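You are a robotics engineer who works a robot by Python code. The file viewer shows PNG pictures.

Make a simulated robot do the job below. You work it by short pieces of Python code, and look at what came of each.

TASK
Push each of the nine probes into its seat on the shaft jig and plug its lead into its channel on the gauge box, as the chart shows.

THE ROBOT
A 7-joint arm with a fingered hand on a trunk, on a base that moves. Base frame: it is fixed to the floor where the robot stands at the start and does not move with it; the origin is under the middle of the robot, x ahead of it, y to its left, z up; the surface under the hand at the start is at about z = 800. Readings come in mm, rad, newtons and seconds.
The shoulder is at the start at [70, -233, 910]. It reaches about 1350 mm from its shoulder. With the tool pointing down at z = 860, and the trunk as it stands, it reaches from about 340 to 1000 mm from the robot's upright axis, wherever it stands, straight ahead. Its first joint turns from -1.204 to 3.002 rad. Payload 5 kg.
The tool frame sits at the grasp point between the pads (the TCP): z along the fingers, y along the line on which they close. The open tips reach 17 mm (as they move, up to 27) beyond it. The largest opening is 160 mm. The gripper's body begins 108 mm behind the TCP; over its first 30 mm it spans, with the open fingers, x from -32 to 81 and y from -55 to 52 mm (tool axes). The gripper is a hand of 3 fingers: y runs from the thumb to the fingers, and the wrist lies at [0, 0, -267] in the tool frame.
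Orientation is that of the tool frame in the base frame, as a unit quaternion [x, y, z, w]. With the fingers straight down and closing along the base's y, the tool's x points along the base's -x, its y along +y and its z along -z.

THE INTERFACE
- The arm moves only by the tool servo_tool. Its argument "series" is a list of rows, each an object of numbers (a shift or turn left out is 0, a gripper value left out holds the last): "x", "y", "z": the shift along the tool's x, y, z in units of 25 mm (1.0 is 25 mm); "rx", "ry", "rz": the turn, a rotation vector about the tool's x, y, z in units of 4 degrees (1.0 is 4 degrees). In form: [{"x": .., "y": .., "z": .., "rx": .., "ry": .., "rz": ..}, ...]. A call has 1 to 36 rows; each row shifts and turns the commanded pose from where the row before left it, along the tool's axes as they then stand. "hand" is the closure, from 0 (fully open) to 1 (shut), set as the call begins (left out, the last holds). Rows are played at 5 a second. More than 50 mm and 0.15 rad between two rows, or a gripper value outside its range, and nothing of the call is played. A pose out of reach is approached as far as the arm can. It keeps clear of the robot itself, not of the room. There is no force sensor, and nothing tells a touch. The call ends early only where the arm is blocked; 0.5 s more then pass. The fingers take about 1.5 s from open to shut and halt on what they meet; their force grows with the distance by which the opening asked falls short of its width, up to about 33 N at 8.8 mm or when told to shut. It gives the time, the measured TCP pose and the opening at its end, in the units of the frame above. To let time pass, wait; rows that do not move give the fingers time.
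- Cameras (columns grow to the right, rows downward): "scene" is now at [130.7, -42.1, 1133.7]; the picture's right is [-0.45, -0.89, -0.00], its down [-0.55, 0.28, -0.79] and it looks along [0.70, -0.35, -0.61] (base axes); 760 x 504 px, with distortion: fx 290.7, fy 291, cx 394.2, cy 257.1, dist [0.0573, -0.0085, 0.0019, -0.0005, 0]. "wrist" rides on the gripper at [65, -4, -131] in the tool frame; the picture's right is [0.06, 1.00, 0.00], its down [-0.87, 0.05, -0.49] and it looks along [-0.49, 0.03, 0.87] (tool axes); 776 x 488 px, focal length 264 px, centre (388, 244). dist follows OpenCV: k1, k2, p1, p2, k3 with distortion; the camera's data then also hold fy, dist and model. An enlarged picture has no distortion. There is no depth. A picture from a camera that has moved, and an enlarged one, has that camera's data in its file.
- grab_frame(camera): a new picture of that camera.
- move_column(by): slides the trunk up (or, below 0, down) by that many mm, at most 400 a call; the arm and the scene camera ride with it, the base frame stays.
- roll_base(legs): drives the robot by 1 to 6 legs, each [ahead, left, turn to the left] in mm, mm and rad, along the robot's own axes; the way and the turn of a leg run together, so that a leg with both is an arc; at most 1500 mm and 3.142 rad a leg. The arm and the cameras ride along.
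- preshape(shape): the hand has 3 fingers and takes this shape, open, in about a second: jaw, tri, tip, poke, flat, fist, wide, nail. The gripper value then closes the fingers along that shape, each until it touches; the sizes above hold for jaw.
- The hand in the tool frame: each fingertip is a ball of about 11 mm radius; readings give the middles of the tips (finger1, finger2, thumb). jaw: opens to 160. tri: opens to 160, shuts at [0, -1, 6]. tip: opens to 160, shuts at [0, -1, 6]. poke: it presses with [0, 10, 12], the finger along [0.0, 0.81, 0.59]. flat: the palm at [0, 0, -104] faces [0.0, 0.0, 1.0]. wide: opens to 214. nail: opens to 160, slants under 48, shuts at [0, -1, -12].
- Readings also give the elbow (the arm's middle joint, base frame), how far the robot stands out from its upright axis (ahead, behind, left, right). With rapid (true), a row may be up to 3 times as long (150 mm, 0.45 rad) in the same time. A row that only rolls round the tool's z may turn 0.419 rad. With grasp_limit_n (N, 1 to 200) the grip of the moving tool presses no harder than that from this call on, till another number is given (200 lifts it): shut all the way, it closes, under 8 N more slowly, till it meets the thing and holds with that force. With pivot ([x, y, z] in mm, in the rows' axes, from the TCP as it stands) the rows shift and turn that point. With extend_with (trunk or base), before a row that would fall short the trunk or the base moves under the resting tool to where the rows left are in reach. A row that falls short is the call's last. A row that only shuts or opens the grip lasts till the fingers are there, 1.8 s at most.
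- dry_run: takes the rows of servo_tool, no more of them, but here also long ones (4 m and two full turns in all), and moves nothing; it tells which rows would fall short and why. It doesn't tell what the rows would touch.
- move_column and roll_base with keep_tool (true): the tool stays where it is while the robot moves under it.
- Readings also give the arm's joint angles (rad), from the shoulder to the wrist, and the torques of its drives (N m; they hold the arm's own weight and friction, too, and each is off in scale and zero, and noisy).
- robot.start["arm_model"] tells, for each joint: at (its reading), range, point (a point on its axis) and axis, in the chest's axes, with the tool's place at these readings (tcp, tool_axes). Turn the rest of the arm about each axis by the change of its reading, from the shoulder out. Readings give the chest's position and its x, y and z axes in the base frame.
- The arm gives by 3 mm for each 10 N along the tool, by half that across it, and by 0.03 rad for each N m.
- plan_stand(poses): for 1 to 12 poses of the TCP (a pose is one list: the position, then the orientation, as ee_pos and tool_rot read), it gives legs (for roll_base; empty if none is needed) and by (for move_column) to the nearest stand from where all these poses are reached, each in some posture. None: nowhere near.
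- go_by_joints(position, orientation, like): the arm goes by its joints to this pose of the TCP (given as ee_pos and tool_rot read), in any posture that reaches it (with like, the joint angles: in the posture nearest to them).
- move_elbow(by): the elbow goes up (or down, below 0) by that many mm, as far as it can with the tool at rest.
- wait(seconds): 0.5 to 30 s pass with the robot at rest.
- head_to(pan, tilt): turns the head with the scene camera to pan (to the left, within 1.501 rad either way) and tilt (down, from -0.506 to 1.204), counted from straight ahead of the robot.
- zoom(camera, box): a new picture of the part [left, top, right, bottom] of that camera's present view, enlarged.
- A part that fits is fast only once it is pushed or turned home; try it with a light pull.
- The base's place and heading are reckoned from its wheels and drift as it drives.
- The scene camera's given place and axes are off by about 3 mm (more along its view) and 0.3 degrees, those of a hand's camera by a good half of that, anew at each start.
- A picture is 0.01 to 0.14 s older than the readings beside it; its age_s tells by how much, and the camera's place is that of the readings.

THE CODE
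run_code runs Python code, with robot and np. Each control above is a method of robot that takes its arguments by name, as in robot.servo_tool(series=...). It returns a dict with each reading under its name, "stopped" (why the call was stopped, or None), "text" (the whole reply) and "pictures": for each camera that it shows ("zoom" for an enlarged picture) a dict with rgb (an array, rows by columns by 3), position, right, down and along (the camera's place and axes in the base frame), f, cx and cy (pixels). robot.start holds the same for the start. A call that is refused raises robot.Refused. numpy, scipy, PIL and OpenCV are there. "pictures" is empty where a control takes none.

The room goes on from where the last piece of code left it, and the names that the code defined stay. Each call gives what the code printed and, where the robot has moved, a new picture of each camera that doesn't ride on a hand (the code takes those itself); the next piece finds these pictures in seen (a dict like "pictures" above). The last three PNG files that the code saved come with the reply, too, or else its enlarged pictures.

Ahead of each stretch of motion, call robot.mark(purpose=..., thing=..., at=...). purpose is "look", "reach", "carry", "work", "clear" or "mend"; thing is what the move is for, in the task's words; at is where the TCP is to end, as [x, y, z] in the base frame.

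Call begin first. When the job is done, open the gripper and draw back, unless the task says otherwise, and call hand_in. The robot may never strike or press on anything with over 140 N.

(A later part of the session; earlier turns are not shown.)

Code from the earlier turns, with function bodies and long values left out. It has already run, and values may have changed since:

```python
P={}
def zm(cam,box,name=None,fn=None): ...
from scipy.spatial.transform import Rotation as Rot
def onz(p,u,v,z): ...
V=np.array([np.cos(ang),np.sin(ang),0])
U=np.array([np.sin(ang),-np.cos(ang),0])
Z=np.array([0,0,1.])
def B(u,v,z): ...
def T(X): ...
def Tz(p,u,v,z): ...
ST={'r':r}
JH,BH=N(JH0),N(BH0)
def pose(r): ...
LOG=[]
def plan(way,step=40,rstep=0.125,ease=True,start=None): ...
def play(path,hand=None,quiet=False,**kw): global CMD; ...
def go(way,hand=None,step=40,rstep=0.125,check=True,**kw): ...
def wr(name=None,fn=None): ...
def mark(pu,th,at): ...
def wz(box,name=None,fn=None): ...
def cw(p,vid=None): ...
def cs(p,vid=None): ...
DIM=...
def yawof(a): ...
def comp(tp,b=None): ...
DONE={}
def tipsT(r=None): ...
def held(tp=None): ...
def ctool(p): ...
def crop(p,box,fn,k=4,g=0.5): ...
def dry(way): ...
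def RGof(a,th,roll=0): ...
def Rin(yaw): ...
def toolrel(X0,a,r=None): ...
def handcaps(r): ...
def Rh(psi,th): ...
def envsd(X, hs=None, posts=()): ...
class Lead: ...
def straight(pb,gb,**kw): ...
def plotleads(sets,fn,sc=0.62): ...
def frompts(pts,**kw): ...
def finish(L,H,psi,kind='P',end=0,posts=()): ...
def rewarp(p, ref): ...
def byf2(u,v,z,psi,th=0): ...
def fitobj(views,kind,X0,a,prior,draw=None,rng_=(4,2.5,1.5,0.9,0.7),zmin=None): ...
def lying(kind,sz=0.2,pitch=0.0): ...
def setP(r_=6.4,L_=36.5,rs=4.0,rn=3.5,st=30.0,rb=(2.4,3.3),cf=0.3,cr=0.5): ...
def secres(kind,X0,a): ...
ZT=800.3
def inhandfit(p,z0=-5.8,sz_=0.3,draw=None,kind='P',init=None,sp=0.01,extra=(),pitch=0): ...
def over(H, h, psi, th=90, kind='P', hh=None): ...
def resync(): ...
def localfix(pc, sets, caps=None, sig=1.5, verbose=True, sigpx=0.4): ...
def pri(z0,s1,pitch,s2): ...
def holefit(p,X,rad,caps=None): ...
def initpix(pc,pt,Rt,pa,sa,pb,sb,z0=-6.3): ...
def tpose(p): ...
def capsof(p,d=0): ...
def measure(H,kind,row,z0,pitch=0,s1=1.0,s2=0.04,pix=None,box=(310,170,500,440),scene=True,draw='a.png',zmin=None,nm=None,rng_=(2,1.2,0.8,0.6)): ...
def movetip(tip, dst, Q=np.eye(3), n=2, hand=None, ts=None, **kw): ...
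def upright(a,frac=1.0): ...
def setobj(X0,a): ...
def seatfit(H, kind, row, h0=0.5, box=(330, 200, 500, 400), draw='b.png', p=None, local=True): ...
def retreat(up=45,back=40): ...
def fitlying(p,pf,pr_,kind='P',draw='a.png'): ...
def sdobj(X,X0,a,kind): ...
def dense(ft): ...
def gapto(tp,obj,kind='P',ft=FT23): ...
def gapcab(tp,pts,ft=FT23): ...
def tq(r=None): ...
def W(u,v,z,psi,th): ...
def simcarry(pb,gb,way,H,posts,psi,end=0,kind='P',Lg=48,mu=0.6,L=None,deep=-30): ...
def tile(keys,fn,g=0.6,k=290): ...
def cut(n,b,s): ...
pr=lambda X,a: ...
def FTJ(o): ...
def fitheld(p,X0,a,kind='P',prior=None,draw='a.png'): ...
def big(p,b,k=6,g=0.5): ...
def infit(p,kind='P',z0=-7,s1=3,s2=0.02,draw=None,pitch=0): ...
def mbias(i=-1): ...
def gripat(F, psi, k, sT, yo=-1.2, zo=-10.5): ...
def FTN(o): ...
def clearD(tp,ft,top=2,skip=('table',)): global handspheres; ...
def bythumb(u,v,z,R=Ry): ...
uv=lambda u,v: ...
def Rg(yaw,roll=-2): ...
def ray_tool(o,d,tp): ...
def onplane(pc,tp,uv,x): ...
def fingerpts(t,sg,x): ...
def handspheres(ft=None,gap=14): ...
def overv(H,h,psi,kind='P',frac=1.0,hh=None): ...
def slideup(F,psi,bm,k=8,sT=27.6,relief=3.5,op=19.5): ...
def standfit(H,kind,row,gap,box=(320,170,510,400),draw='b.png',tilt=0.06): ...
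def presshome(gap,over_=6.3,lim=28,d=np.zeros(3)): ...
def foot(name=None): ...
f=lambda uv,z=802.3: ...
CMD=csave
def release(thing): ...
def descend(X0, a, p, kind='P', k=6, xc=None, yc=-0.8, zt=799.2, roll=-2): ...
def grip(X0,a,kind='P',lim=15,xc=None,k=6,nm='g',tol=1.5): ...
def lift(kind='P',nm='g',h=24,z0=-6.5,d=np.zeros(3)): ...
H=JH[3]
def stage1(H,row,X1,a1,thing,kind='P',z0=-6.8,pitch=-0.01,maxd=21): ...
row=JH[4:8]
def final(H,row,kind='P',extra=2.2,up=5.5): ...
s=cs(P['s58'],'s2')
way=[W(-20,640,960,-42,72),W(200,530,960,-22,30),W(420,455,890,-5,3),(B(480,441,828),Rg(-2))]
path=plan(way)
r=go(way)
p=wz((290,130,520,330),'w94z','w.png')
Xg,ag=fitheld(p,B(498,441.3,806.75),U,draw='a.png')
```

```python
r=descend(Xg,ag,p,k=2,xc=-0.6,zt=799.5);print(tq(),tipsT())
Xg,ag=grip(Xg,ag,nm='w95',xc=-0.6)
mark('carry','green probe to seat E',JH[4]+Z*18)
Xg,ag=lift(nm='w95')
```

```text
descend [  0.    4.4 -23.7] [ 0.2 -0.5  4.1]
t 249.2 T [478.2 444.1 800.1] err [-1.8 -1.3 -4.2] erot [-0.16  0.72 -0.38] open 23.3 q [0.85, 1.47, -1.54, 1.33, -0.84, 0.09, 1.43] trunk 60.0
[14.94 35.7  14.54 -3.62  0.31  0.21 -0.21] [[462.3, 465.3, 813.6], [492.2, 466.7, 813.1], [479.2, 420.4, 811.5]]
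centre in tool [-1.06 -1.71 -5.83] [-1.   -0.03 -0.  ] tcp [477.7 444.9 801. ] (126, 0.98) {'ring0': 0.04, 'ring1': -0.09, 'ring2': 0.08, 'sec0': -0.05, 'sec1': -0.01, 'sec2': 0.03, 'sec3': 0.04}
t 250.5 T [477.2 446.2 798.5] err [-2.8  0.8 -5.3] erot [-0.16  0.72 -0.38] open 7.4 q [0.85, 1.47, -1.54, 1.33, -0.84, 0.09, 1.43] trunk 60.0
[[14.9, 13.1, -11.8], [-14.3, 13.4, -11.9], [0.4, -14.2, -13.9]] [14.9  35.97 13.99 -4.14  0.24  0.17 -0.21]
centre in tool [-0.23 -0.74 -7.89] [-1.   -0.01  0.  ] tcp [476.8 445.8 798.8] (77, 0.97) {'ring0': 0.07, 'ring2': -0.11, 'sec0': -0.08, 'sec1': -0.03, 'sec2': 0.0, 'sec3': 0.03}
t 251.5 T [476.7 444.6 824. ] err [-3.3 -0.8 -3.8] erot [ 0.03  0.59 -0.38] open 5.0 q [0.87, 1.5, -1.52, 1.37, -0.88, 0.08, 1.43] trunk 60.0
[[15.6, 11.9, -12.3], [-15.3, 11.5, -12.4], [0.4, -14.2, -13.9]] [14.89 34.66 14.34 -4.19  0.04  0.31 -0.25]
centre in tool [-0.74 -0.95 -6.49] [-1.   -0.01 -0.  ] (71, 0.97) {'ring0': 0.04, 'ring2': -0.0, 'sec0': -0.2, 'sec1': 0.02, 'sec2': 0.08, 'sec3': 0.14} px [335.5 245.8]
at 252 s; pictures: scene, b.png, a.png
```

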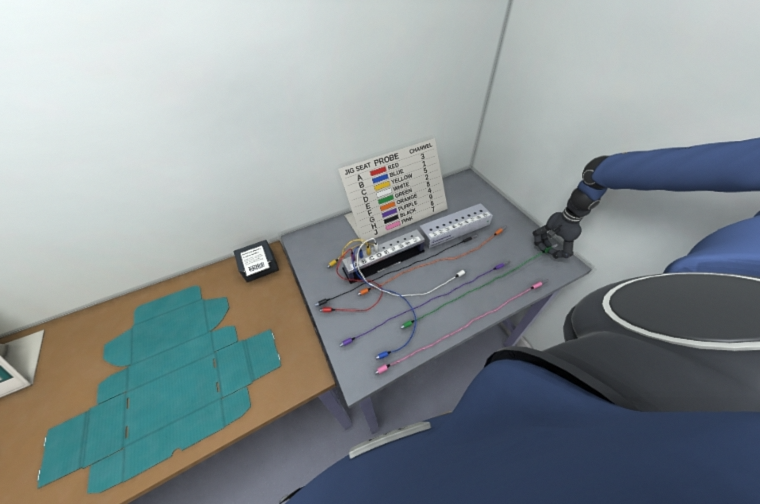

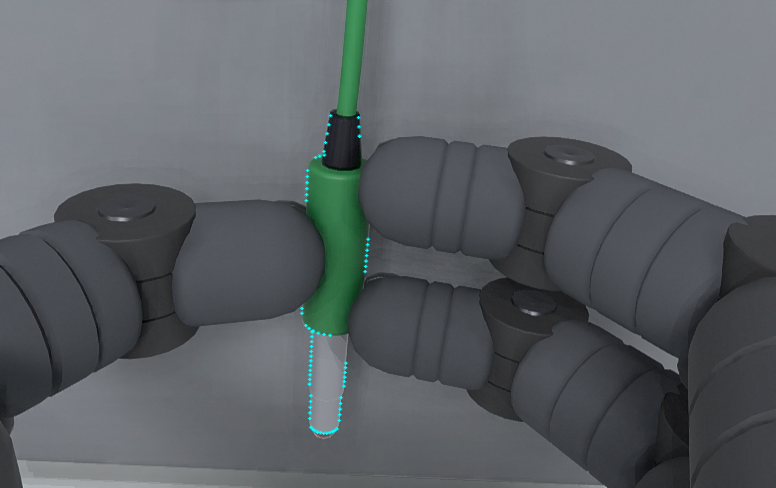

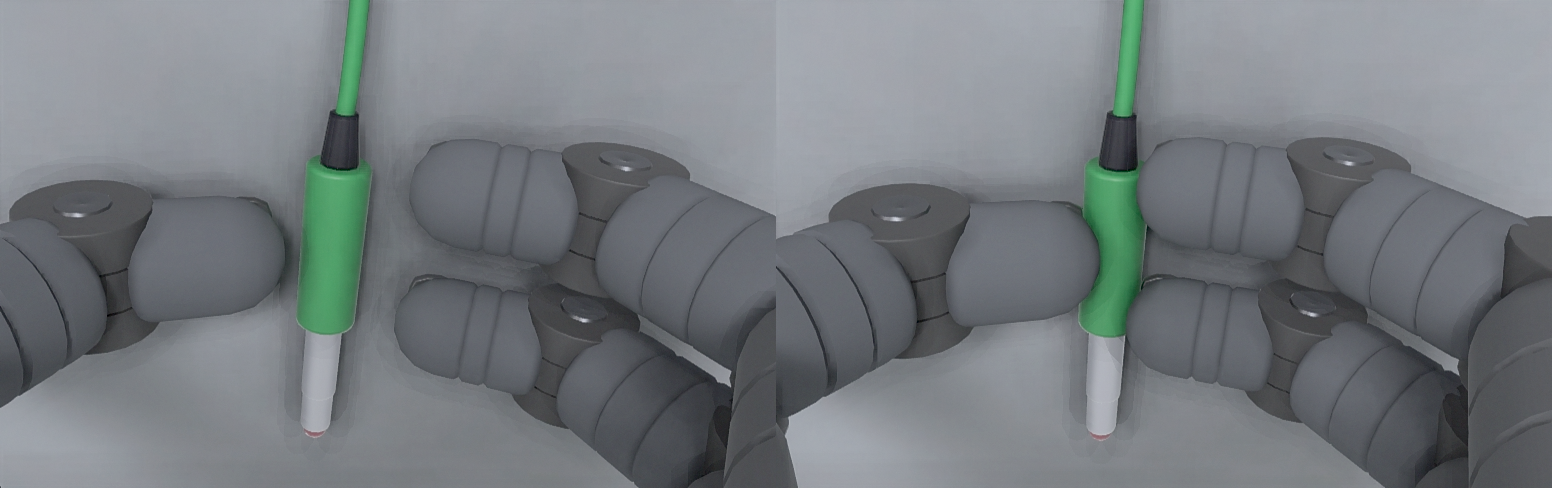

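```python
def trace(p,pts,z=803):
    s=cs(p,'s2');return np.array([Tz(s,*uv,z) for uv in pts])
p=zm('scene',[310,225,490,385],'s96','s.png')
ftg=ST['r']['fingertips'];H=JH[4];posts=[T(JH[i]) for i in range(4)]
fin=[overv(H,42,-46),overv(H,10,-46)]
X0_,a_=held();pb=T(X0_-a_*46.5);sets=[]
wpl=(np.array([[100,540,803],[145,540,807],[160,540,807],[180,540,807]]),(150,150,150));ppl=(np.array([[200,480,803],[258,480,807],[275,480,807],[295,480,807]]),'purple')
var={'a':[W(400,445,920,0,3),W(170,470,1000,-12,12),W(-50,580,1000,-28,28),W(-135,680,990,-40,62)]+fin,
     'b':[W(400,445,930,0,3),W(150,460,1060,-12,10),W(-70,570,1060,-28,25),W(-145,675,1000,-40,60)]+fin}
for k,way in var.items():
  for Lg in(44,54):
    L,X1=simcarry(pb,(pb[0]-559,444,807),way,H,posts,-46,Lg=Lg);sets.append([wpl,ppl,(X1,(180,230,180)),(L.X,'green')]);print(L.X[-2].round())
  print(len(plan(way)),min(clearD(tp,ftg)[0] for tp in plan(way)))
plotleads(sets,'a.png')
```

```text
[-101.  441.  806.]
[-104.  439.  806.]
28 (17.7, 'D', 'thtip')
[-101.  440.  806.]
[-104.  438.  806.]
29 (17.7, 'D', 'thtip')
at 252 s; pictures: s.png, a.png
```

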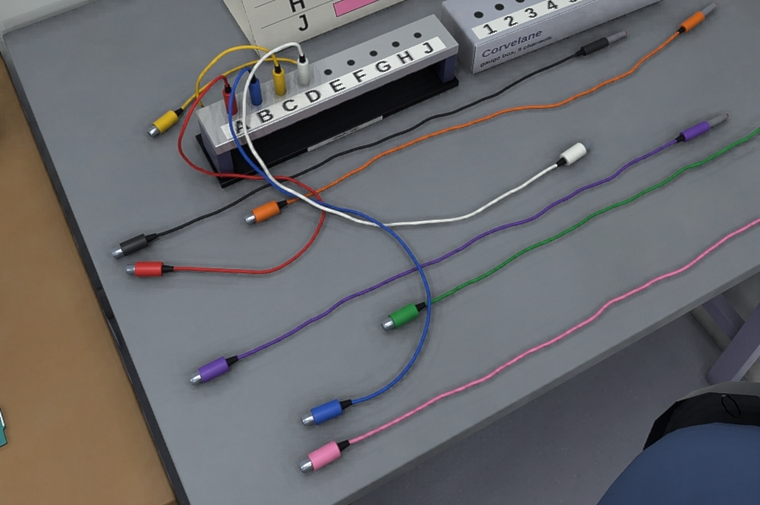

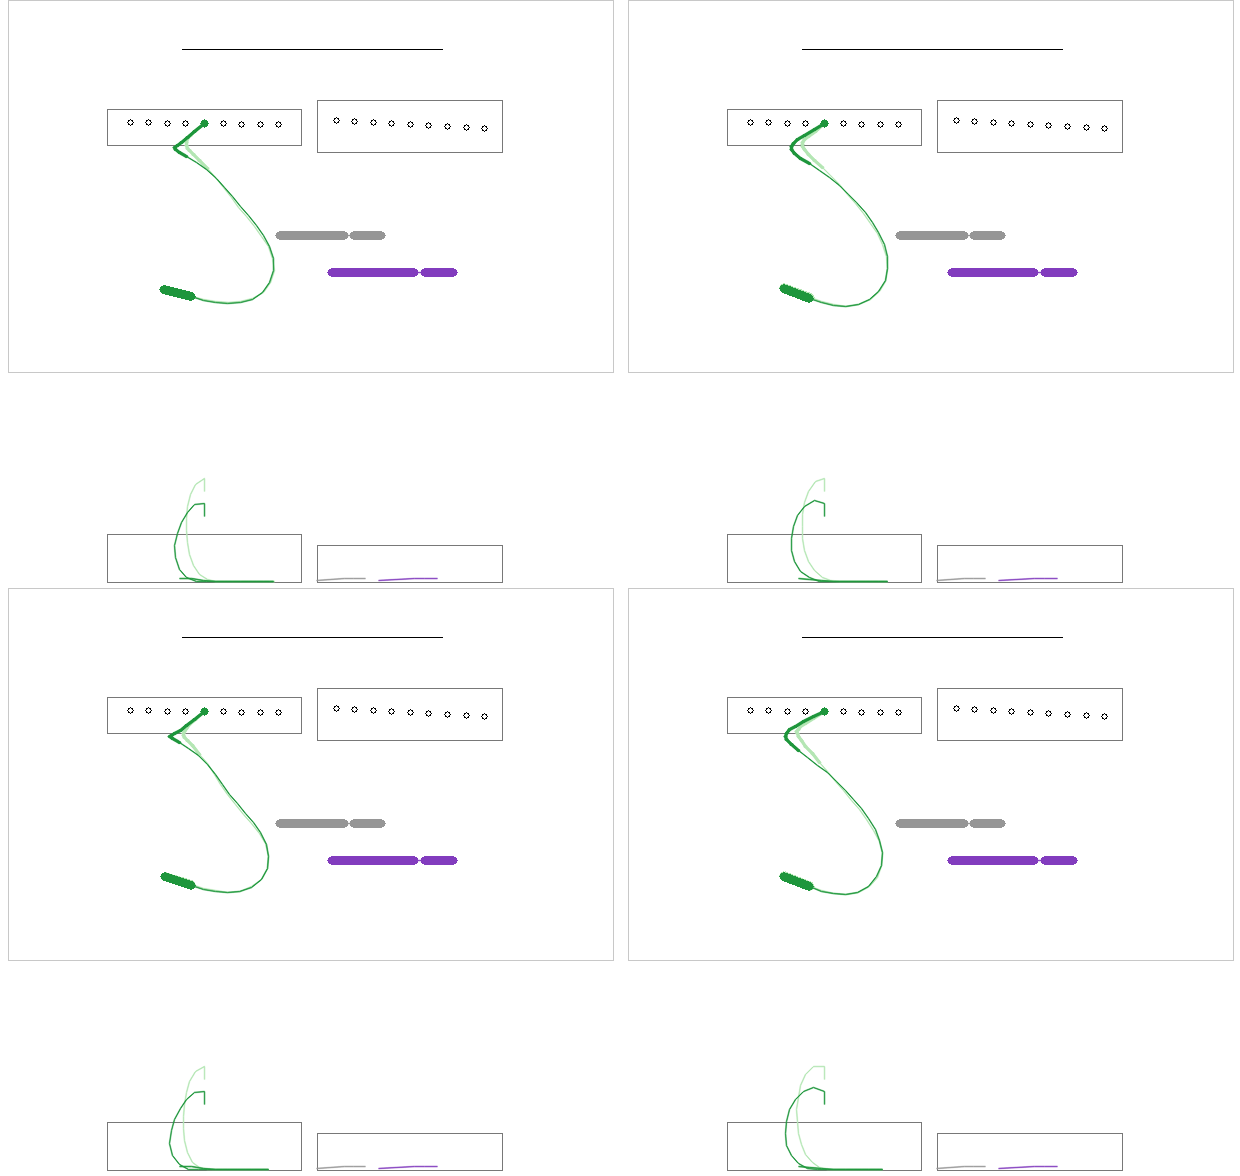

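```python
way=[W(400,445,930,0,3),W(150,460,1040,-12,10),W(-65,575,1040,-28,25),W(-143,677,995,-40,60)]+fin
r=go(way);print(r['fingertips'])
p=wr('w97f','w.png');p=zm('scene',[310,225,490,385],'s97','s.png')
if r['opening']>2:
    X1,a1=measure(H,'P',JH[4:9],-6.6,nm='w97')
```

```text
t 257.7 T [-85.2 725.9 940.5] err [-1.1 -0.2  0.4] erot [-0.02  0.57 -0.19] open 4.2 q [0.48, 1.11, -1.32, 1.63, 0.55, 0.45, 2.64] trunk 57.0
[[15.5, 11.2, -12.2], [-14.7, 11.3, -11.3], [0.3, -15.9, -12.5]]
holes 3 cam shift [-1.37  0.27  0.76] res px 0.39 rad [4.66 4.44 4.37]
holes 2 cam shift [ 0.01 -0.06 -0.05] res px 0.05 rad [4.26 4.26]
(74, 0.88) tool [-17.63  -1.44  -6.91] [-1.   -0.01 -0.03] tip-hole [-2.33 -1.66 12.08] axis [ 0.01 -0.02 -1.  ] {'ring0': -0.09, 'ring2': 0.1, 'sec0': -0.19, 'sec1': -0.13, 'sec2': -0.2, 'sec3': -0.0}
(122, 0.89) tool [-18.74  -1.45  -5.54] [-1.   -0.   -0.03] tip-hole [-3.11 -0.82 10.98] axis [ 0.01 -0.02 -1.  ] {'ring0': -0.21, 'ring2': 0.08, 'sec0': -0.12, 'sec1': -0.11, 'sec2': -0.18, 'sec3': 0.13}
at 258 s; pictures: scene, w.png, s.png, a.png
```

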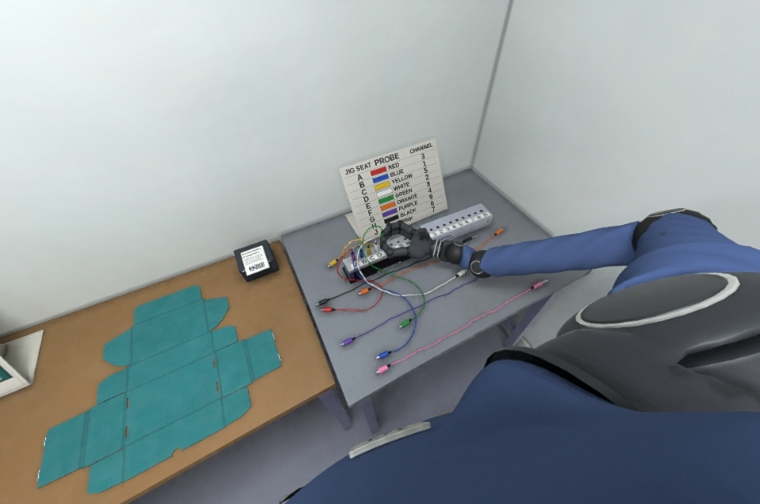

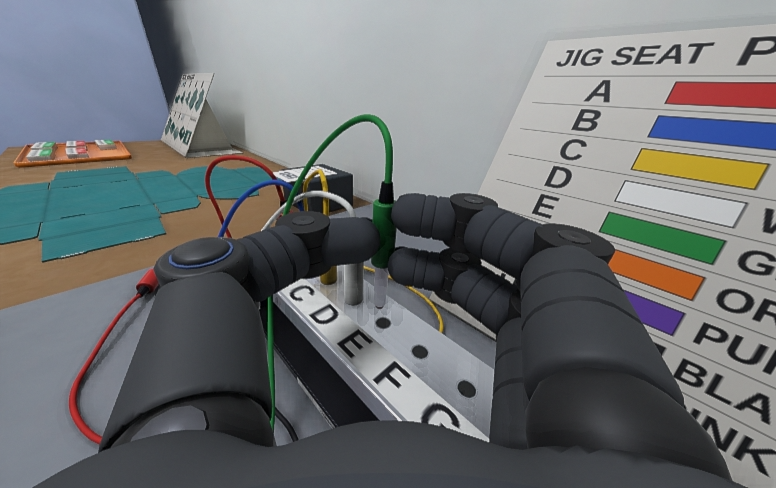

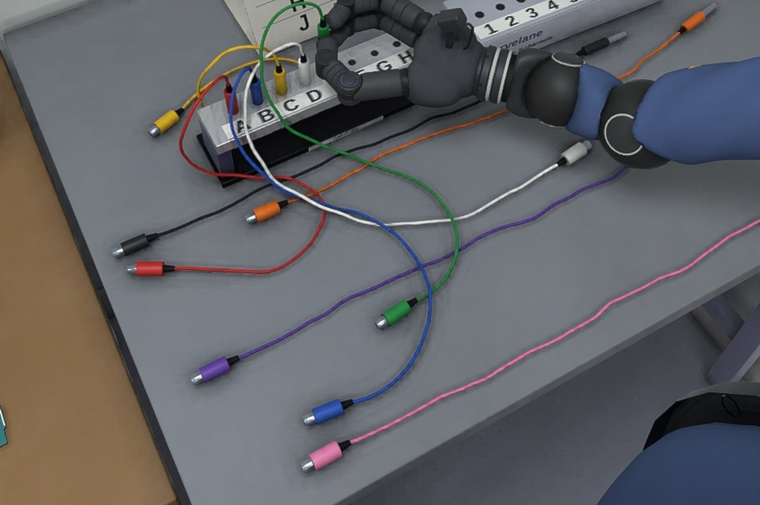

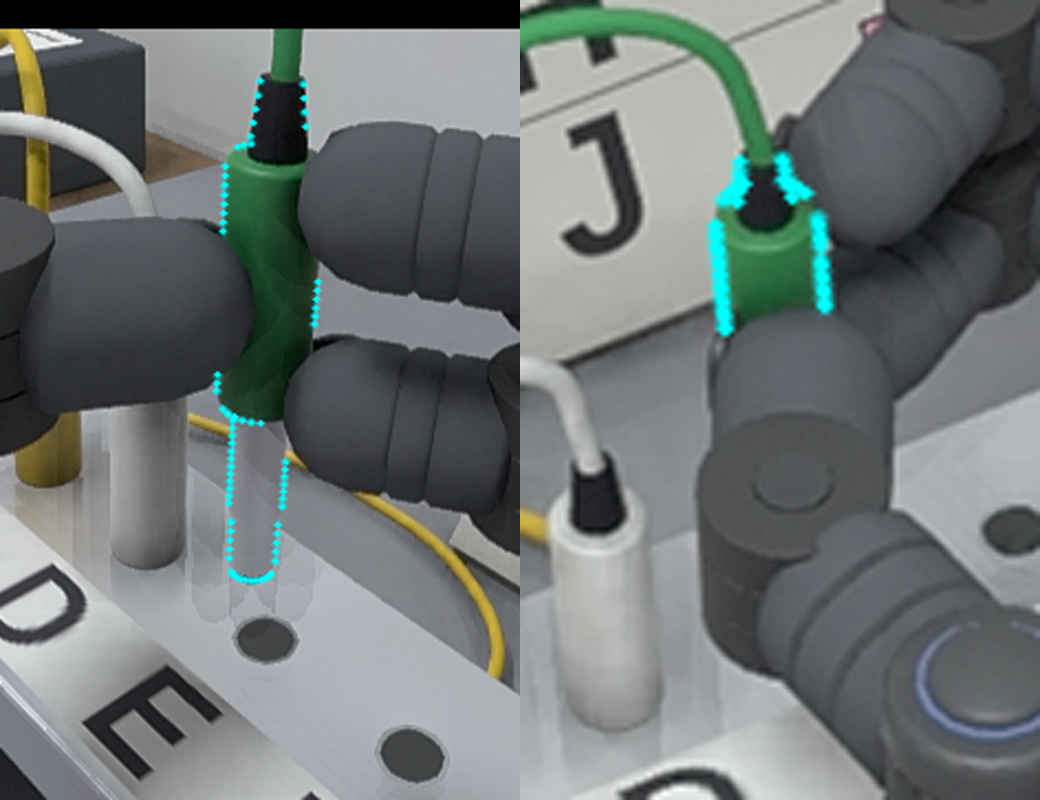

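```python
row=JH[5:9]
X1,bm=stage1(H,row,X1,a1,'push green probe into seat E',z0=-5.1,pitch=-0.025)
assert X1[2]-H[2]<18.5
r=slideup(H+Z*(X1[2]-H[2]),-46,bm,sT=28)
X1,a1=standfit(H,'P',row,X1[2]-H[2])
```

```text
t 258.6 T [-80.6 726.1 931.1] err [-0.  -0.  -0.4] erot [-0.2   0.42 -0.11] open 4.2 q [0.47, 1.1, -1.32, 1.6, 0.57, 0.48, 2.64] trunk 57.0
holes 2 cam shift [ 0.19 -0.05 -0.06] res px 0.19 rad [4.48 4.34]
holes 2 cam shift [ 0.04  0.03 -0.  ] res px 0.15 rad [4.07 4.17]
(75, 0.95) tool [-18.71  -1.45  -5.15] [-1.   -0.   -0.02] tip-hole [0.38 0.61 1.68] axis [-0. -0. -1.] {'ring0': -0.05, 'ring2': 0.01, 'sec0': -0.12, 'sec1': -0.19, 'sec2': -0.03, 'sec3': 0.12}
(122, 0.91) tool [-18.46  -1.45  -5.42] [-1.   -0.   -0.02] tip-hole [0.69 0.28 1.93] axis [ 0.   -0.01 -1.  ] {'ring0': 0.05, 'ring2': -0.09, 'sec0': -0.13, 'sec1': -0.2, 'sec2': -0.03, 'sec3': 0.1}
depth 20.0 [20.64 33.13 14.87  5.62  3.49  1.1  -0.25]
t 260.1 T [-81.2 726.3 909.8] err [0.1 0.4 1.8] erot [-0.13  0.47 -0.09] open 2.9 q [0.45, 1.07, -1.31, 1.56, 0.58, 0.5, 2.64] trunk 57.0
[18.46 31.86 12.1   3.88  1.96  0.05 -0.41] [[15.4, 12.4, -12.4], [-14.7, 11.3, -11.3], [0.2, -14.4, -11.9]]
holes 2 cam shift [-1.92  0.79  0.41] res px 0.24 rad [4.47 4.45]
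gap [ 0.1   0.1  14.29] [-0.01 -0.01 -1.  ] (32, 0.72) {'ring0': -0.04, 'sec0': -0.12, 'sec1': -0.07}
slide [-4.   3.6 12.7] [(5.5, 'D', 'thtip'), (19.3, 'jig', 'f2tip')]
t 261.4 T [-86.7 731.5 920. ] err [-1.5  2.  -0.7] erot [ 0.06  0.46 -0.29] open 18.8 q [0.48, 1.08, -1.33, 1.58, 0.56, 0.47, 2.5] trunk 57.0
holes 2 cam shift [-0.65  1.23  0.67] res px 0.04 rad [4.29 4.25]
gap [-0.    0.33 13.4 ] axis [ 0.   -0.02 -1.  ] (146, 0.86) in tool at x=0 [  0.   -2.  -10.8] sT 28.2 [-0.99 -0.15 -0.02]
at 261 s; pictures: scene, a.png, b.png
```

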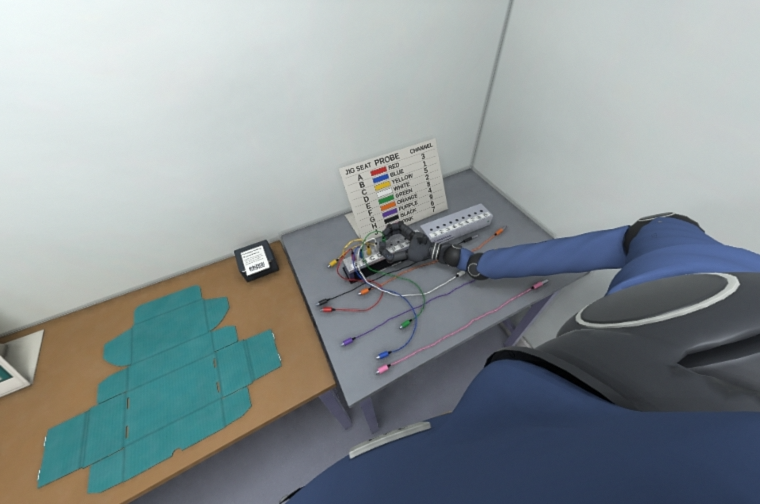

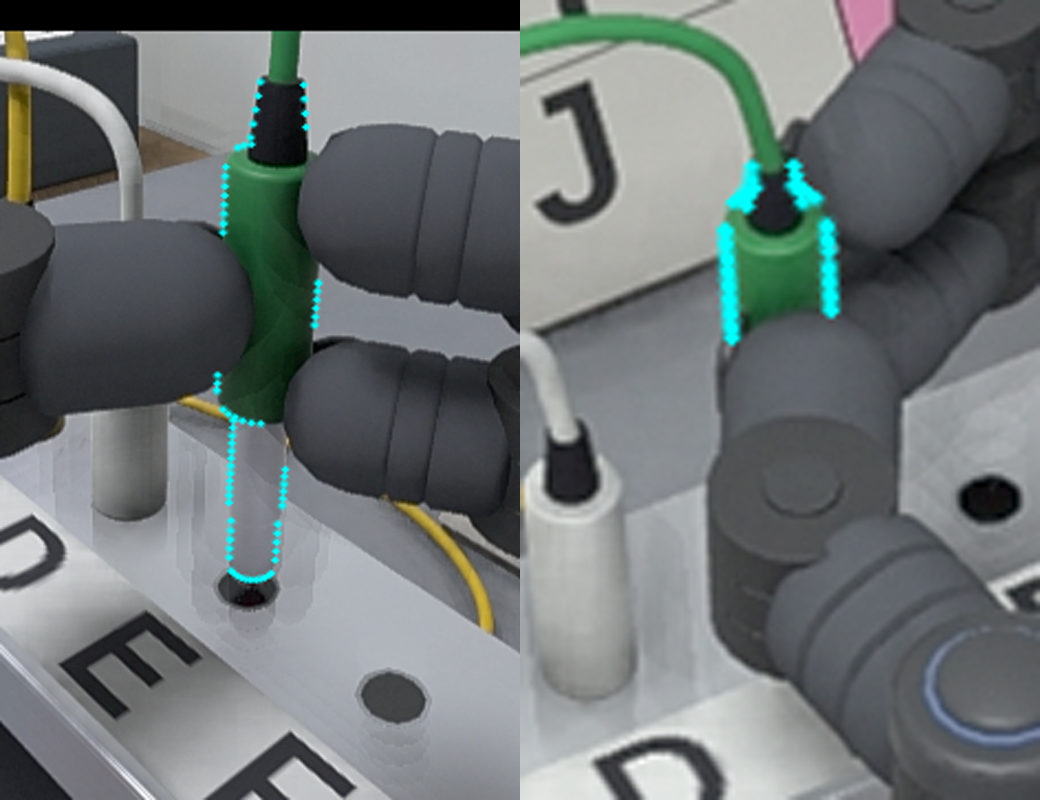

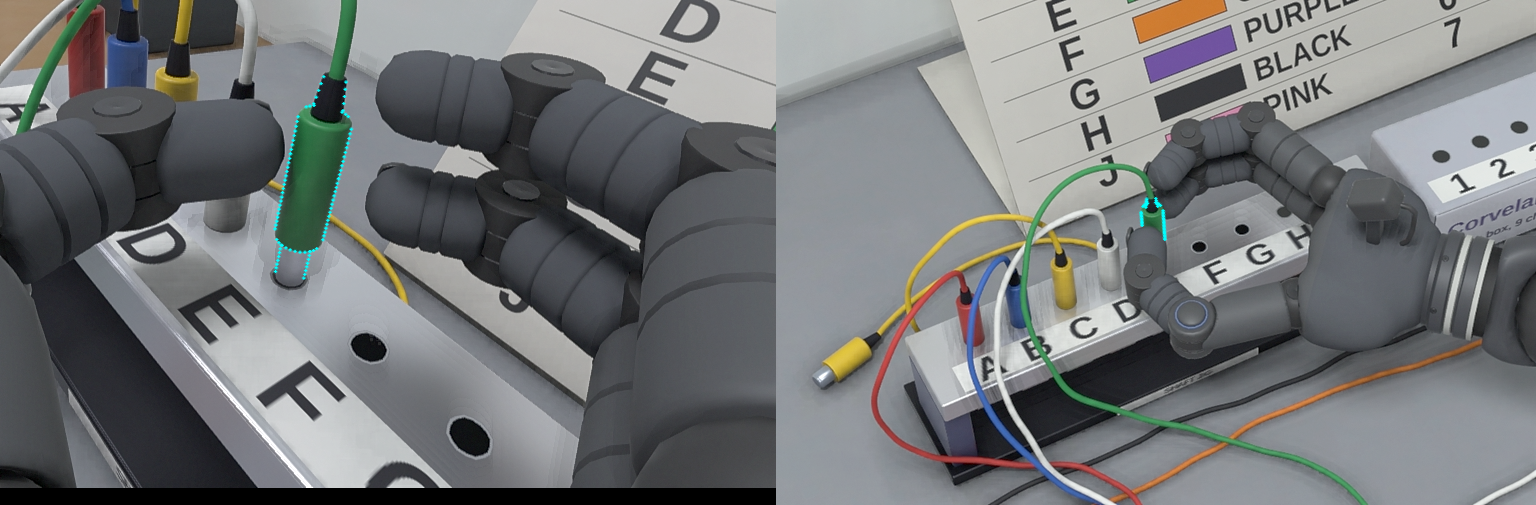

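```python
print(tq());r=presshome(13.4,over_=8,lim=200)
X1,a1=seatfit(H,'P',row,h0=0.0,box=(330,200,500,400));foot('w98b')
```

```text
[22.16 31.53 14.03  6.19  3.45  0.94 -0.25]
t 263.7 T [-86.8 732.  906.6] err [-1.6  2.5  7.3] erot [ 0.14  0.61 -0.2 ] open 4.3 q [0.48, 1.06, -1.35, 1.55, 0.58, 0.48, 2.51] trunk 57.0
[15.26 30.95  7.67 -0.77 -0.38 -1.34 -0.42] [[14.9, 9.7, -11.8], [-16.0, 10.1, -11.8], [-0.2, -17.2, -14.4]]
holes 2 cam shift [-2.1   0.43  1.34] res px 0.11 rad [4.23 4.36]
gap [-0.   0.  -0.5] [ 0.  0. -1.] (44, 0.95) {'ring0': 0.01, 'sec0': -0.12}
at 264 s; pictures: scene, b.png, a.png
```

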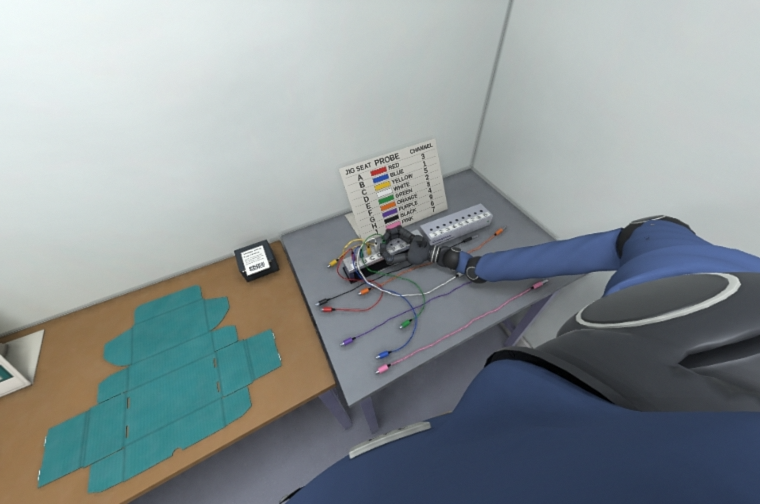

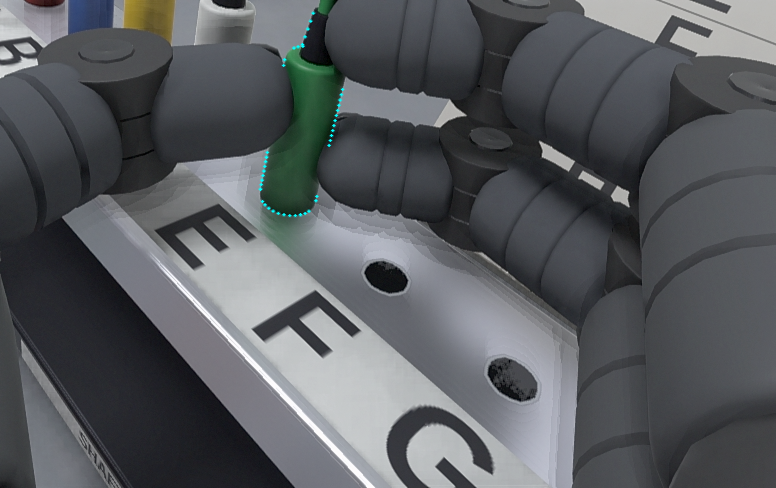

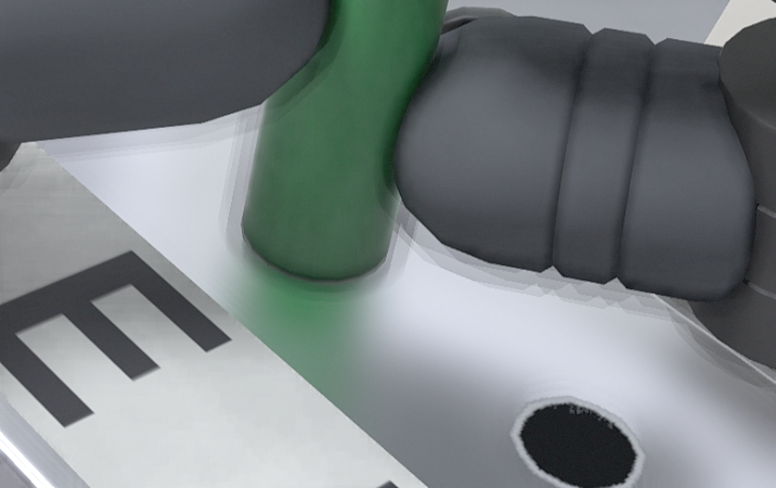

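```python
def pull(H,row,up,kind='P'):
    p0,R_=CMD;r=play([(p0+Z*up*0.6,R_),(p0+Z*up,R_)],hand=1.0,grasp_limit_n=14);print(tq());X1,a1=seatfit(H,kind,row,h0=0.0,draw=None);return X1
X1=pull(H,row,9.3);DONE['E']=(H.copy(),'P')
p=zm('scene',[455,205,525,251],'s99','s.png');s=cs(p,'s2');s,ds=localfix(s,[(BH,5.5)],None,sig=3)
s73=cs(P['s73'],'s2');A=onz(s73,590,419,806.8);Bk=onz(s73,532,459,806.8);a=(A-Bk)/np.linalg.norm(A-Bk)
Xo,ao,q=fitobj([(s,None)],'P',(A+Bk)/2+a*18.25,a,lying('P'),'a.png');print(T(Xo),T(Xo-ao*18.25),yawof(ao),q)
print('box front right bottom',Tz(s73,476,375,ZT).round(1),'top',Tz(s73,505,286,860.4).round(1))
```

```text
t 264.6 T [-85.7 731.5 907.4] err [-0.5  2.1 -1.2] erot [-0.19  0.7  -0.31] open 3.6 q [0.48, 1.07, -1.35, 1.56, 0.58, 0.48, 2.51] trunk 57.0
[25.58 32.26 19.19  7.73  5.78  1.6  -0.32]
holes 2 cam shift [-0.97 -0.45  0.43] res px 0.23 rad [4.27 4.42]
gap [ 0.02  0.03 -0.37] [ 0.  0. -1.] (44, 0.98) {'ring0': -0.0, 'sec0': -0.13}
holes 5 cam shift [ 0.11  0.39 -0.23] res px 0.12 rad [5.62 5.62 5.63 5.63 5.62]
[417.57 621.19 806.74] [399.66 617.66 806.75] 11.144778065968326 (127, 0.98)
box front right bottom [401.1 671.3 800.3] top [394.9 668.1 860.4]
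at 265 s; pictures: scene, s.png, a.png
```

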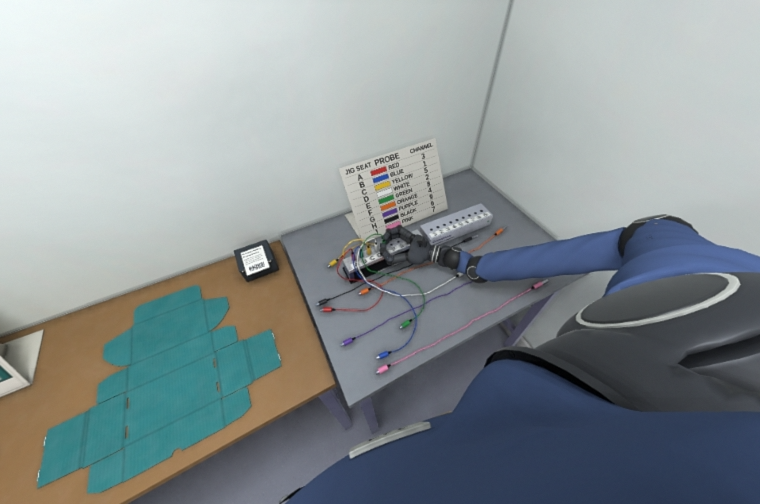

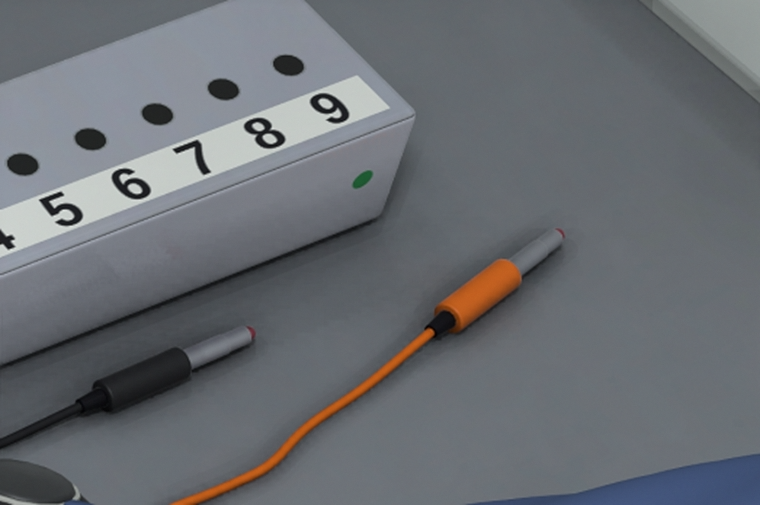

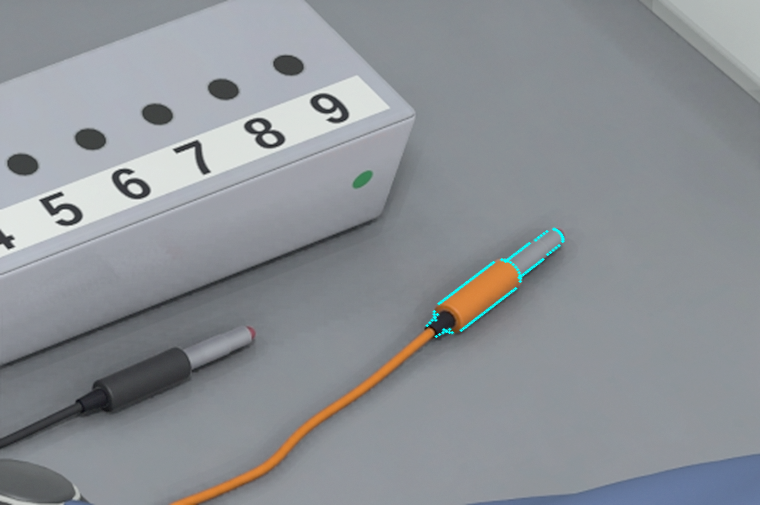

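```python
pw=cw(P['w75']);tp=tpose(P['w75']);print(P['w75']['r']['fingertips'],'f1k1',onplane(pw,tp,(528,203),25.7),'f1k2',onplane(pw,tp,(611,245),27),'thk1',onplane(pw,tp,(268,217),12),'thk2',onplane(pw,tp,(169,257),14.5))
print([fingerpts(np.array(t),sg,0)[:2] for t,sg in(([15,49,6],1),([0,-50,5],-1))])
FO=np.array([0,49,6.3])
def byfingers(u,v,z,R): return B(u,v,z)-R@FO,R
for y_ in(0,-8):
    R=Rh(y_,0)
    for c in[(401,637,840),(401,637,813.5),(404,620,813.5),(408,596,813.5)]:
        tp=byfingers(*c,R);print(y_,c,clearD(tp,FTJ(76),top=1),gapto(tp,(Xo,ao),ft=FTJ(76)))
for c in[(408,580,0),(408,584,0),(408,590,-8)]: print(c,clearD((B(c[0],c[1],800),Rg(c[2])),FTN(23),top=1))
```

```text
[[14.6, 48.9, 6.5], [-15.1, 48.6, 6.8], [-0.1, -50.9, 5.1]] f1k1 [ 25.7  62.1 -18.1] f1k2 [ 27.   69.9 -57.4] thk1 [ 12.  -55.1 -18.4] thk2 [ 14.5 -70.7 -58.1]
[(array([  0.,  63., -16.]), array([  0. ,  64.6, -57. ])), (array([  0.  , -60.44, -17.  ]), array([  0.  , -70.94, -57.56]))]
0 (401, 637, 840) [(5.2, 'box', 'f1k1')] (19.7, 'f2tip')
0 (401, 637, 813.5) [(3.4, 'box', 'f1m')] (-0.0, 'f2tip')
0 (404, 620, 813.5) [(20.1, 'box', 'f1m')] (-9.6, 'f2tip')
0 (408, 596, 813.5) [(43.6, 'box', 'f1m')] (3.3, 'f1tip')
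-8 (401, 637, 840) [(3.1, 'box', 'f1k1')] (18.9, 'f2tip')
-8 (401, 637, 813.5) [(1.4, 'box', 'f1m')] (-1.9, 'f2tip')
-8 (404, 620, 813.5) [(18.1, 'box', 'f1m')] (-9.5, 'f2tip')
-8 (408, 596, 813.5) [(41.6, 'box', 'f1m')] (1.6, 'f1tip')
(408, 580, 0) [(9.0, 'box', 'f1k2')]
(408, 584, 0) [(5.0, 'box', 'f1k2')]
(408, 590, -8) [(-2.0, 'box', 'f1k2')]
at 265 s; pictures: none, as the robot has not moved
```

```python
def fingerpts(t,sg,x):
    y=abs(t[1])
    if t[2]<-8:
        if sg>0: d=np.array([x,y+25-(y-6)*0.06,t[2]-6-(y-6)*0.2]);m=np.array([x,57+(y-6)*0.6,-51-(y-6)*0.35])
        else: d=np.array([x,-(y+23.3-(y-9)*0.18),t[2]-6-(y-9)*0.33]);m=np.array([x,-(59+(y-9)*0.61),-51.7-(y-9)*0.35])
    else:
        k=np.clip((t[2]+3)/9,0,1);d=np.array([x,sg*(y+((19-5.8*k) if sg>0 else (13-8*k))),t[2]-22-2*k]);m=np.array([x,sg*((72-5.6*k if sg>0 else 75-8*k)+(y-41)*0.45),-62+4.5*k])
    return d,m,np.array([x,sg*35,-110])
Co=Xo-ao*18.25;no=np.cross(Z,ao);R=Rh(11,0);c0=T(Co+no*17.5)
for z_ in(860,840,813.5): tp=byfingers(c0[0],c0[1],z_,R);print(c0.round(1),clearD(tp,FTJ(76),top=1),gapto(tp,(Xo,ao),ft=FTJ(76)))
r=release('green probe')
hov=byfingers(c0[0]+1,c0[1]-4,850,R)
way=[W(10,640,958,-40,70),W(200,590,950,-18,30),(hov[0]+Z*50-U*35-V*3,Rh(5,4)),hov]
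path=plan(way);print(len(path),min(clearD(tp,FTJ(76))[0] for tp in path))
mark('reach','orange probe',byfingers(c0[0],c0[1],813.5,R)[0])
r=go(way,hand=1-76/160);print(r['fingertips'],tipsT(),tq())
pw=wr('w100','w.png');p=wz((340,130,570,330),'w100z')
Xo,ao=fitheld(p,Xo,ao,draw='a.png');print(T(Xo-ao*18.25),yawof(ao))
```

```text
[396.3 634.8 806.7] [(17.3, 'box', 'f2d')] (38.9, 'f2tip')
[396.3 634.8 806.7] [(8.3, 'box', 'f2k1')] (20.4, 'f2tip')
[396.3 634.8 806.7] [(2.9, 'box', 'f2m')] (1.4, 'f2tip')
t 266.1 T [-59.6 702.3 929.3] err [-2.3  1.6  0.7] erot [-0.08  0.38 -0.3 ] open 23.1 q [0.45, 1.14, -1.34, 1.62, 0.6, 0.49, 2.52] trunk 57.0
18 (15.6, 'box', 'f2k1')
t 270.1 T [404.7 582.2 852.7] err [-1.9 -0.5 -3.6] erot [-0.12  0.72 -0.18] open 75.7 q [1.01, 1.31, -1.44, 1.26, -1.14, -0.0, 1.32] trunk 57.0
[[14.6, 49.0, 5.4], [-14.9, 47.8, 6.8], [0.1, -49.9, 5.6]] [[381.1, 627.6, 847.5], [410.3, 631.9, 845.7], [413.9, 533.2, 847.1]] [23.59 26.71 15.92 -1.81 -0.01  0.21 -0.29]
centre in tool [-2.61 36.67 45.74] [-1.    0.01 -0.01] tcp [405.4 581.5 852.4] (129, 0.98) {'ring0': 0.05, 'ring1': 0.02, 'ring2': -0.02, 'sec0': -0.1, 'sec1': -0.07, 'sec2': -0.06, 'sec3': 0.06}
[400.53 617.98 806.7 ] 11.171849931539954
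at 270 s; pictures: scene, w.png, a.png
```

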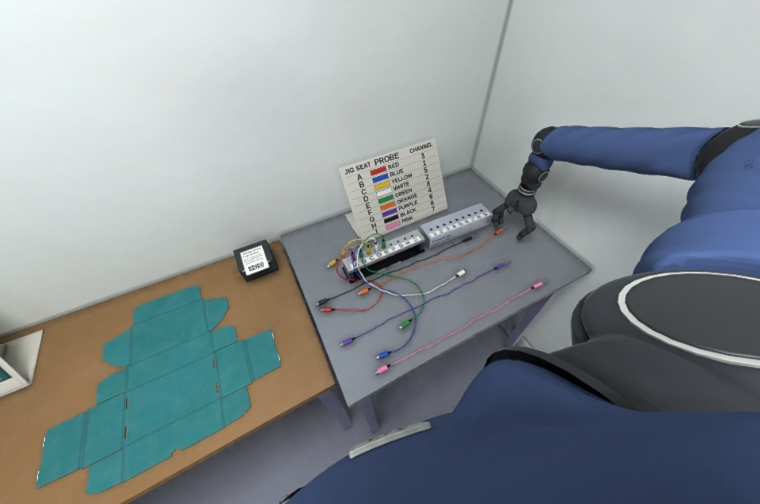

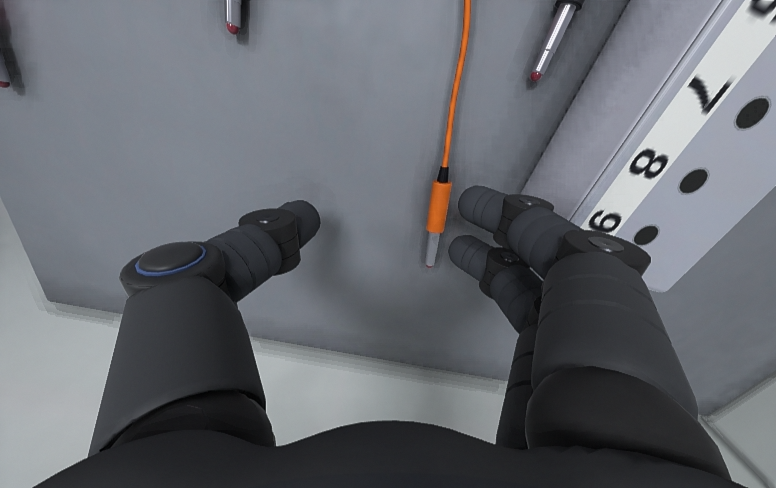

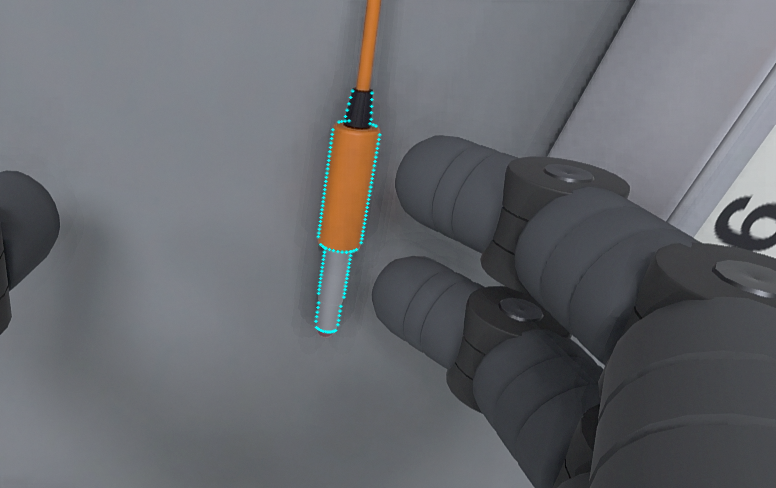

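```python
pt,Rt=tpose(p);bm=(pt-CMD[0],Rt@CMD[1].T);Co=Xo-ao*18.25;c0=T(Co+np.cross(Z,ao)*15.5)
way=[byfingers(c0[0],c0[1],835,Rh(11,0)),byfingers(c0[0],c0[1],816,Rh(11,0)),byfingers(c0[0]+1.5,c0[1]-8,814,Rh(10,0)),byfingers(c0[0]+5,c0[1]-40,814,Rh(4,0))]
print([clearD(w,FTJ(76),top=1) for w in way])
mark('work','orange probe, away from the box',way[-1][0])
path=plan([comp(w,bm) for w in way[:2]],step=12,ease=False);path+=plan([comp(w,bm) for w in way[2:]],step=9,ease=False,start=path[-1])
r=play(path);print(r['fingertips'],tipsT(),tq())
p=wz((340,130,570,330),'w101z','w.png');pt,Rt=tpose(p);C=pt+Rt@np.array([0,34,0]);C[2]=806.75;a0=-Rt[:,0]*[1,1,0]
Xo,ao=fitheld(p,C+a0*18.25,a0,draw='a.png');print(T(Xo-ao*18.25),yawof(ao))
```

```text
[[(9.4, 'box', 'f2k1')], [(5.4, 'box', 'f2m')], [(12.4, 'box', 'f2m')], [(43.4, 'box', 'f1k2')]]
t 272.3 T [404.  545.1 820.8] err [-3.2 -0.5 -3.4] erot [ 0.14  0.18 -0.19] open 75.7 q [0.92, 1.35, -1.43, 1.33, -1.05, -0.03, 1.46] trunk 57.0
[[14.6, 49.0, 5.4], [-14.9, 47.8, 6.8], [0.1, -49.9, 5.6]] [[386.0, 592.9, 815.4], [415.5, 593.8, 814.3], [407.5, 495.3, 815.1]] [21.3  30.93 15.63 -1.94  0.02  0.23 -0.36]
centre in tool [-1.01 32.96 13.94] [-1.   -0.07  0.01] tcp [405.3 544.3 820.5] (114, 0.96) {'ring0': 0.07, 'ring1': 0.11, 'ring2': -0.11, 'sec0': -0.13, 'sec1': -0.09, 'sec2': -0.08, 'sec3': 0.05}
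[404.15 577.31 806.67] -0.06852565814251368
at 272 s; pictures: scene, w.png, a.png
```

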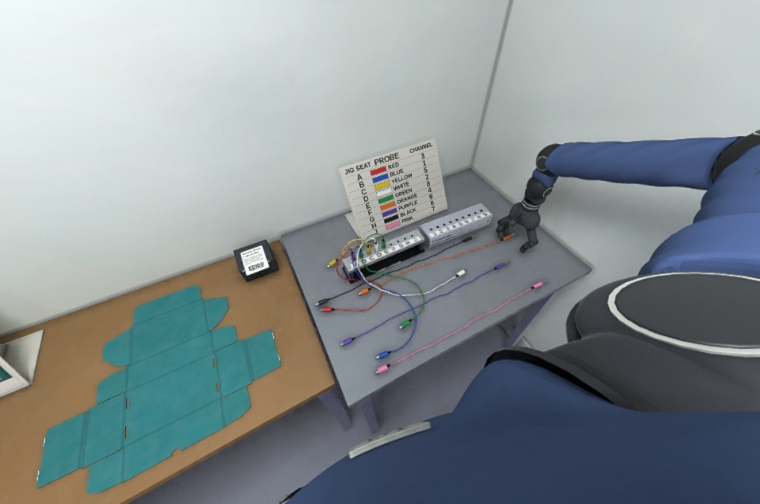

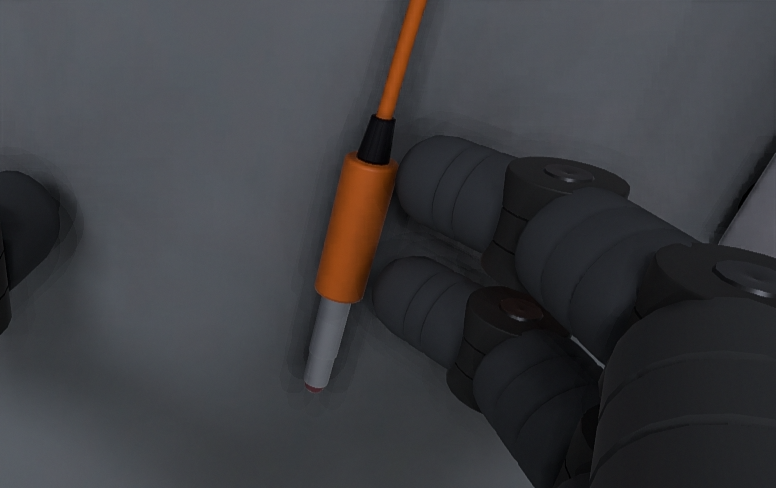

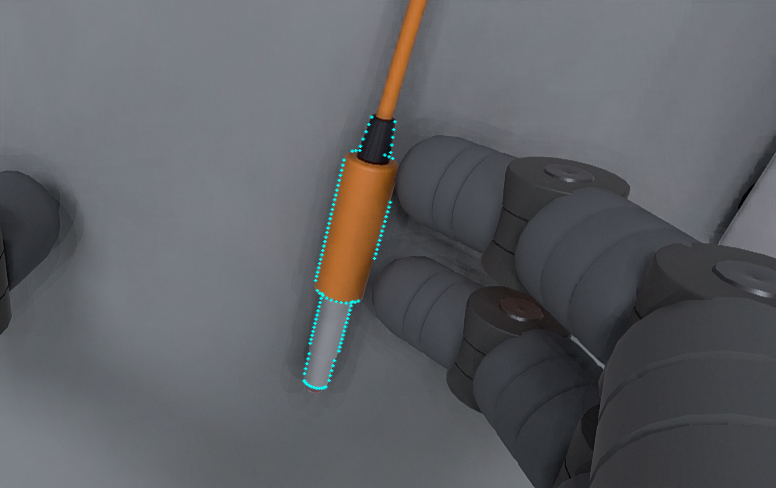

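```python
def curl(X0,a,p,kind='P',k=2,xc=-0.6,yc=-0.8,zt=799.4,roll=-2,op=23,lead=(0.35,0.65,0.87,0.97,1)):
    L=DIM[kind]['L'];R=Rg(yawof(a)+k,roll);C=X0-a*L/2;pos=C-R@np.array([xc,yc,0]);pt,Rt=tpose(p);pr_,Rr=pose(ST['r']);p0,R0=CMD
    d=pos-pt;d[2]=zt-(pt[2]+pr_[2])/2;rv=Rot.from_matrix(R@Rt.T).as_rotvec();print('curl',T(d).round(1),np.degrees(T(rv)).round(1),clearD((np.r_[pos[:2],800],R),FTN(op)))
    rows=[(t,0 if i<3 else 0.1*(i-2)) for i,t in enumerate(lead)]+[(1,0.45),(1,0.75),(1,0.93),(1,1)]
    return play([(p0+np.r_[d[:2]*u,d[2]*t],Rot.from_rotvec(rv*u).as_matrix()@R0) for u,t in rows],hand=1-op/160)
mark('reach','orange probe',np.r_[(Xo-ao*18.25)[:2],800])
r=curl(Xo,ao,p);print(r['fingertips'],tq(),tipsT())
Xo,ao=grip(Xo,ao,nm='w102',xc=-0.6)
mark('carry','orange probe to seat F',JH[5]+Z*18)
Xo,ao=lift(nm='w102')
```

```text
curl [ -1.8  33.8 -21.2] [ 1.8  0.6 -2.1] [(11.7, 'box', 'f1k2'), (120.0, 'wall', 'pack')]
t 274.4 T [404.7 577.8 798.2] err [-0.7 -1.5 -4.7] erot [-0.06  0.35 -0.05] open 22.4 q [0.93, 1.28, -1.44, 1.23, -1.02, -0.01, 1.47] trunk 57.0
[[15.1, 21.5, -11.9], [-15.2, 22.0, -11.3], [-0.3, -23.1, -14.1]] [23.94 30.05 14.47 -2.22  0.1   0.15 -0.3 ] [[388.8, 598.4, 810.8], [419.1, 600.0, 810.1], [405.9, 554.3, 811.6]]
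centre in tool [ 0.69  0.32 -8.3 ] [-1.   -0.04 -0.  ] tcp [404.9 578.1 798.3] (127, 0.98) {'ring0': 0.07, 'ring1': 0.23, 'ring2': -0.24, 'sec0': -0.07, 'sec1': -0.06, 'sec2': -0.0, 'sec3': -0.01}
t 275.9 T [402.8 578.8 798.9] err [-2.5 -0.5 -3.5] erot [-0.06  0.35 -0.05] open 6.9 q [0.93, 1.28, -1.44, 1.24, -1.02, -0.01, 1.47] trunk 57.0
[[15.3, 12.1, -12.3], [-15.5, 13.3, -12.4], [0.5, -15.8, -13.9]] [23.8  30.56 14.65 -3.01  0.16  0.29 -0.29]
centre in tool [-1.05 -0.98 -7.93] [-1. -0. -0.] tcp [403.3 577.5 798.9] (79, 0.94) {'ring0': -0.1, 'ring2': 0.38, 'sec0': -0.01, 'sec1': -0.01, 'sec2': 0.05, 'sec3': 0.1}
t 277.1 T [403.7 578.7 823.6] err [-1.6 -0.6 -2.8] erot [-0.06  0.35 -0.05] open 6.8 q [0.95, 1.31, -1.43, 1.27, -1.05, -0.02, 1.48] trunk 57.0
[[15.5, 12.9, -11.7], [-14.8, 11.5, -11.3], [0.5, -15.8, -13.9]] [23.34 30.63 15.69 -2.15  0.03  0.2  -0.25]
centre in tool [-1.41 -1.01 -6.6 ] [-1.   -0.01 -0.02] (77, 0.95) {'ring0': 0.07, 'ring2': -0.01, 'sec0': -0.06, 'sec1': 0.04, 'sec2': 0.08, 'sec3': 0.19} px [335.  248.9]
at 277 s; pictures: scene, b.png, a.png
```

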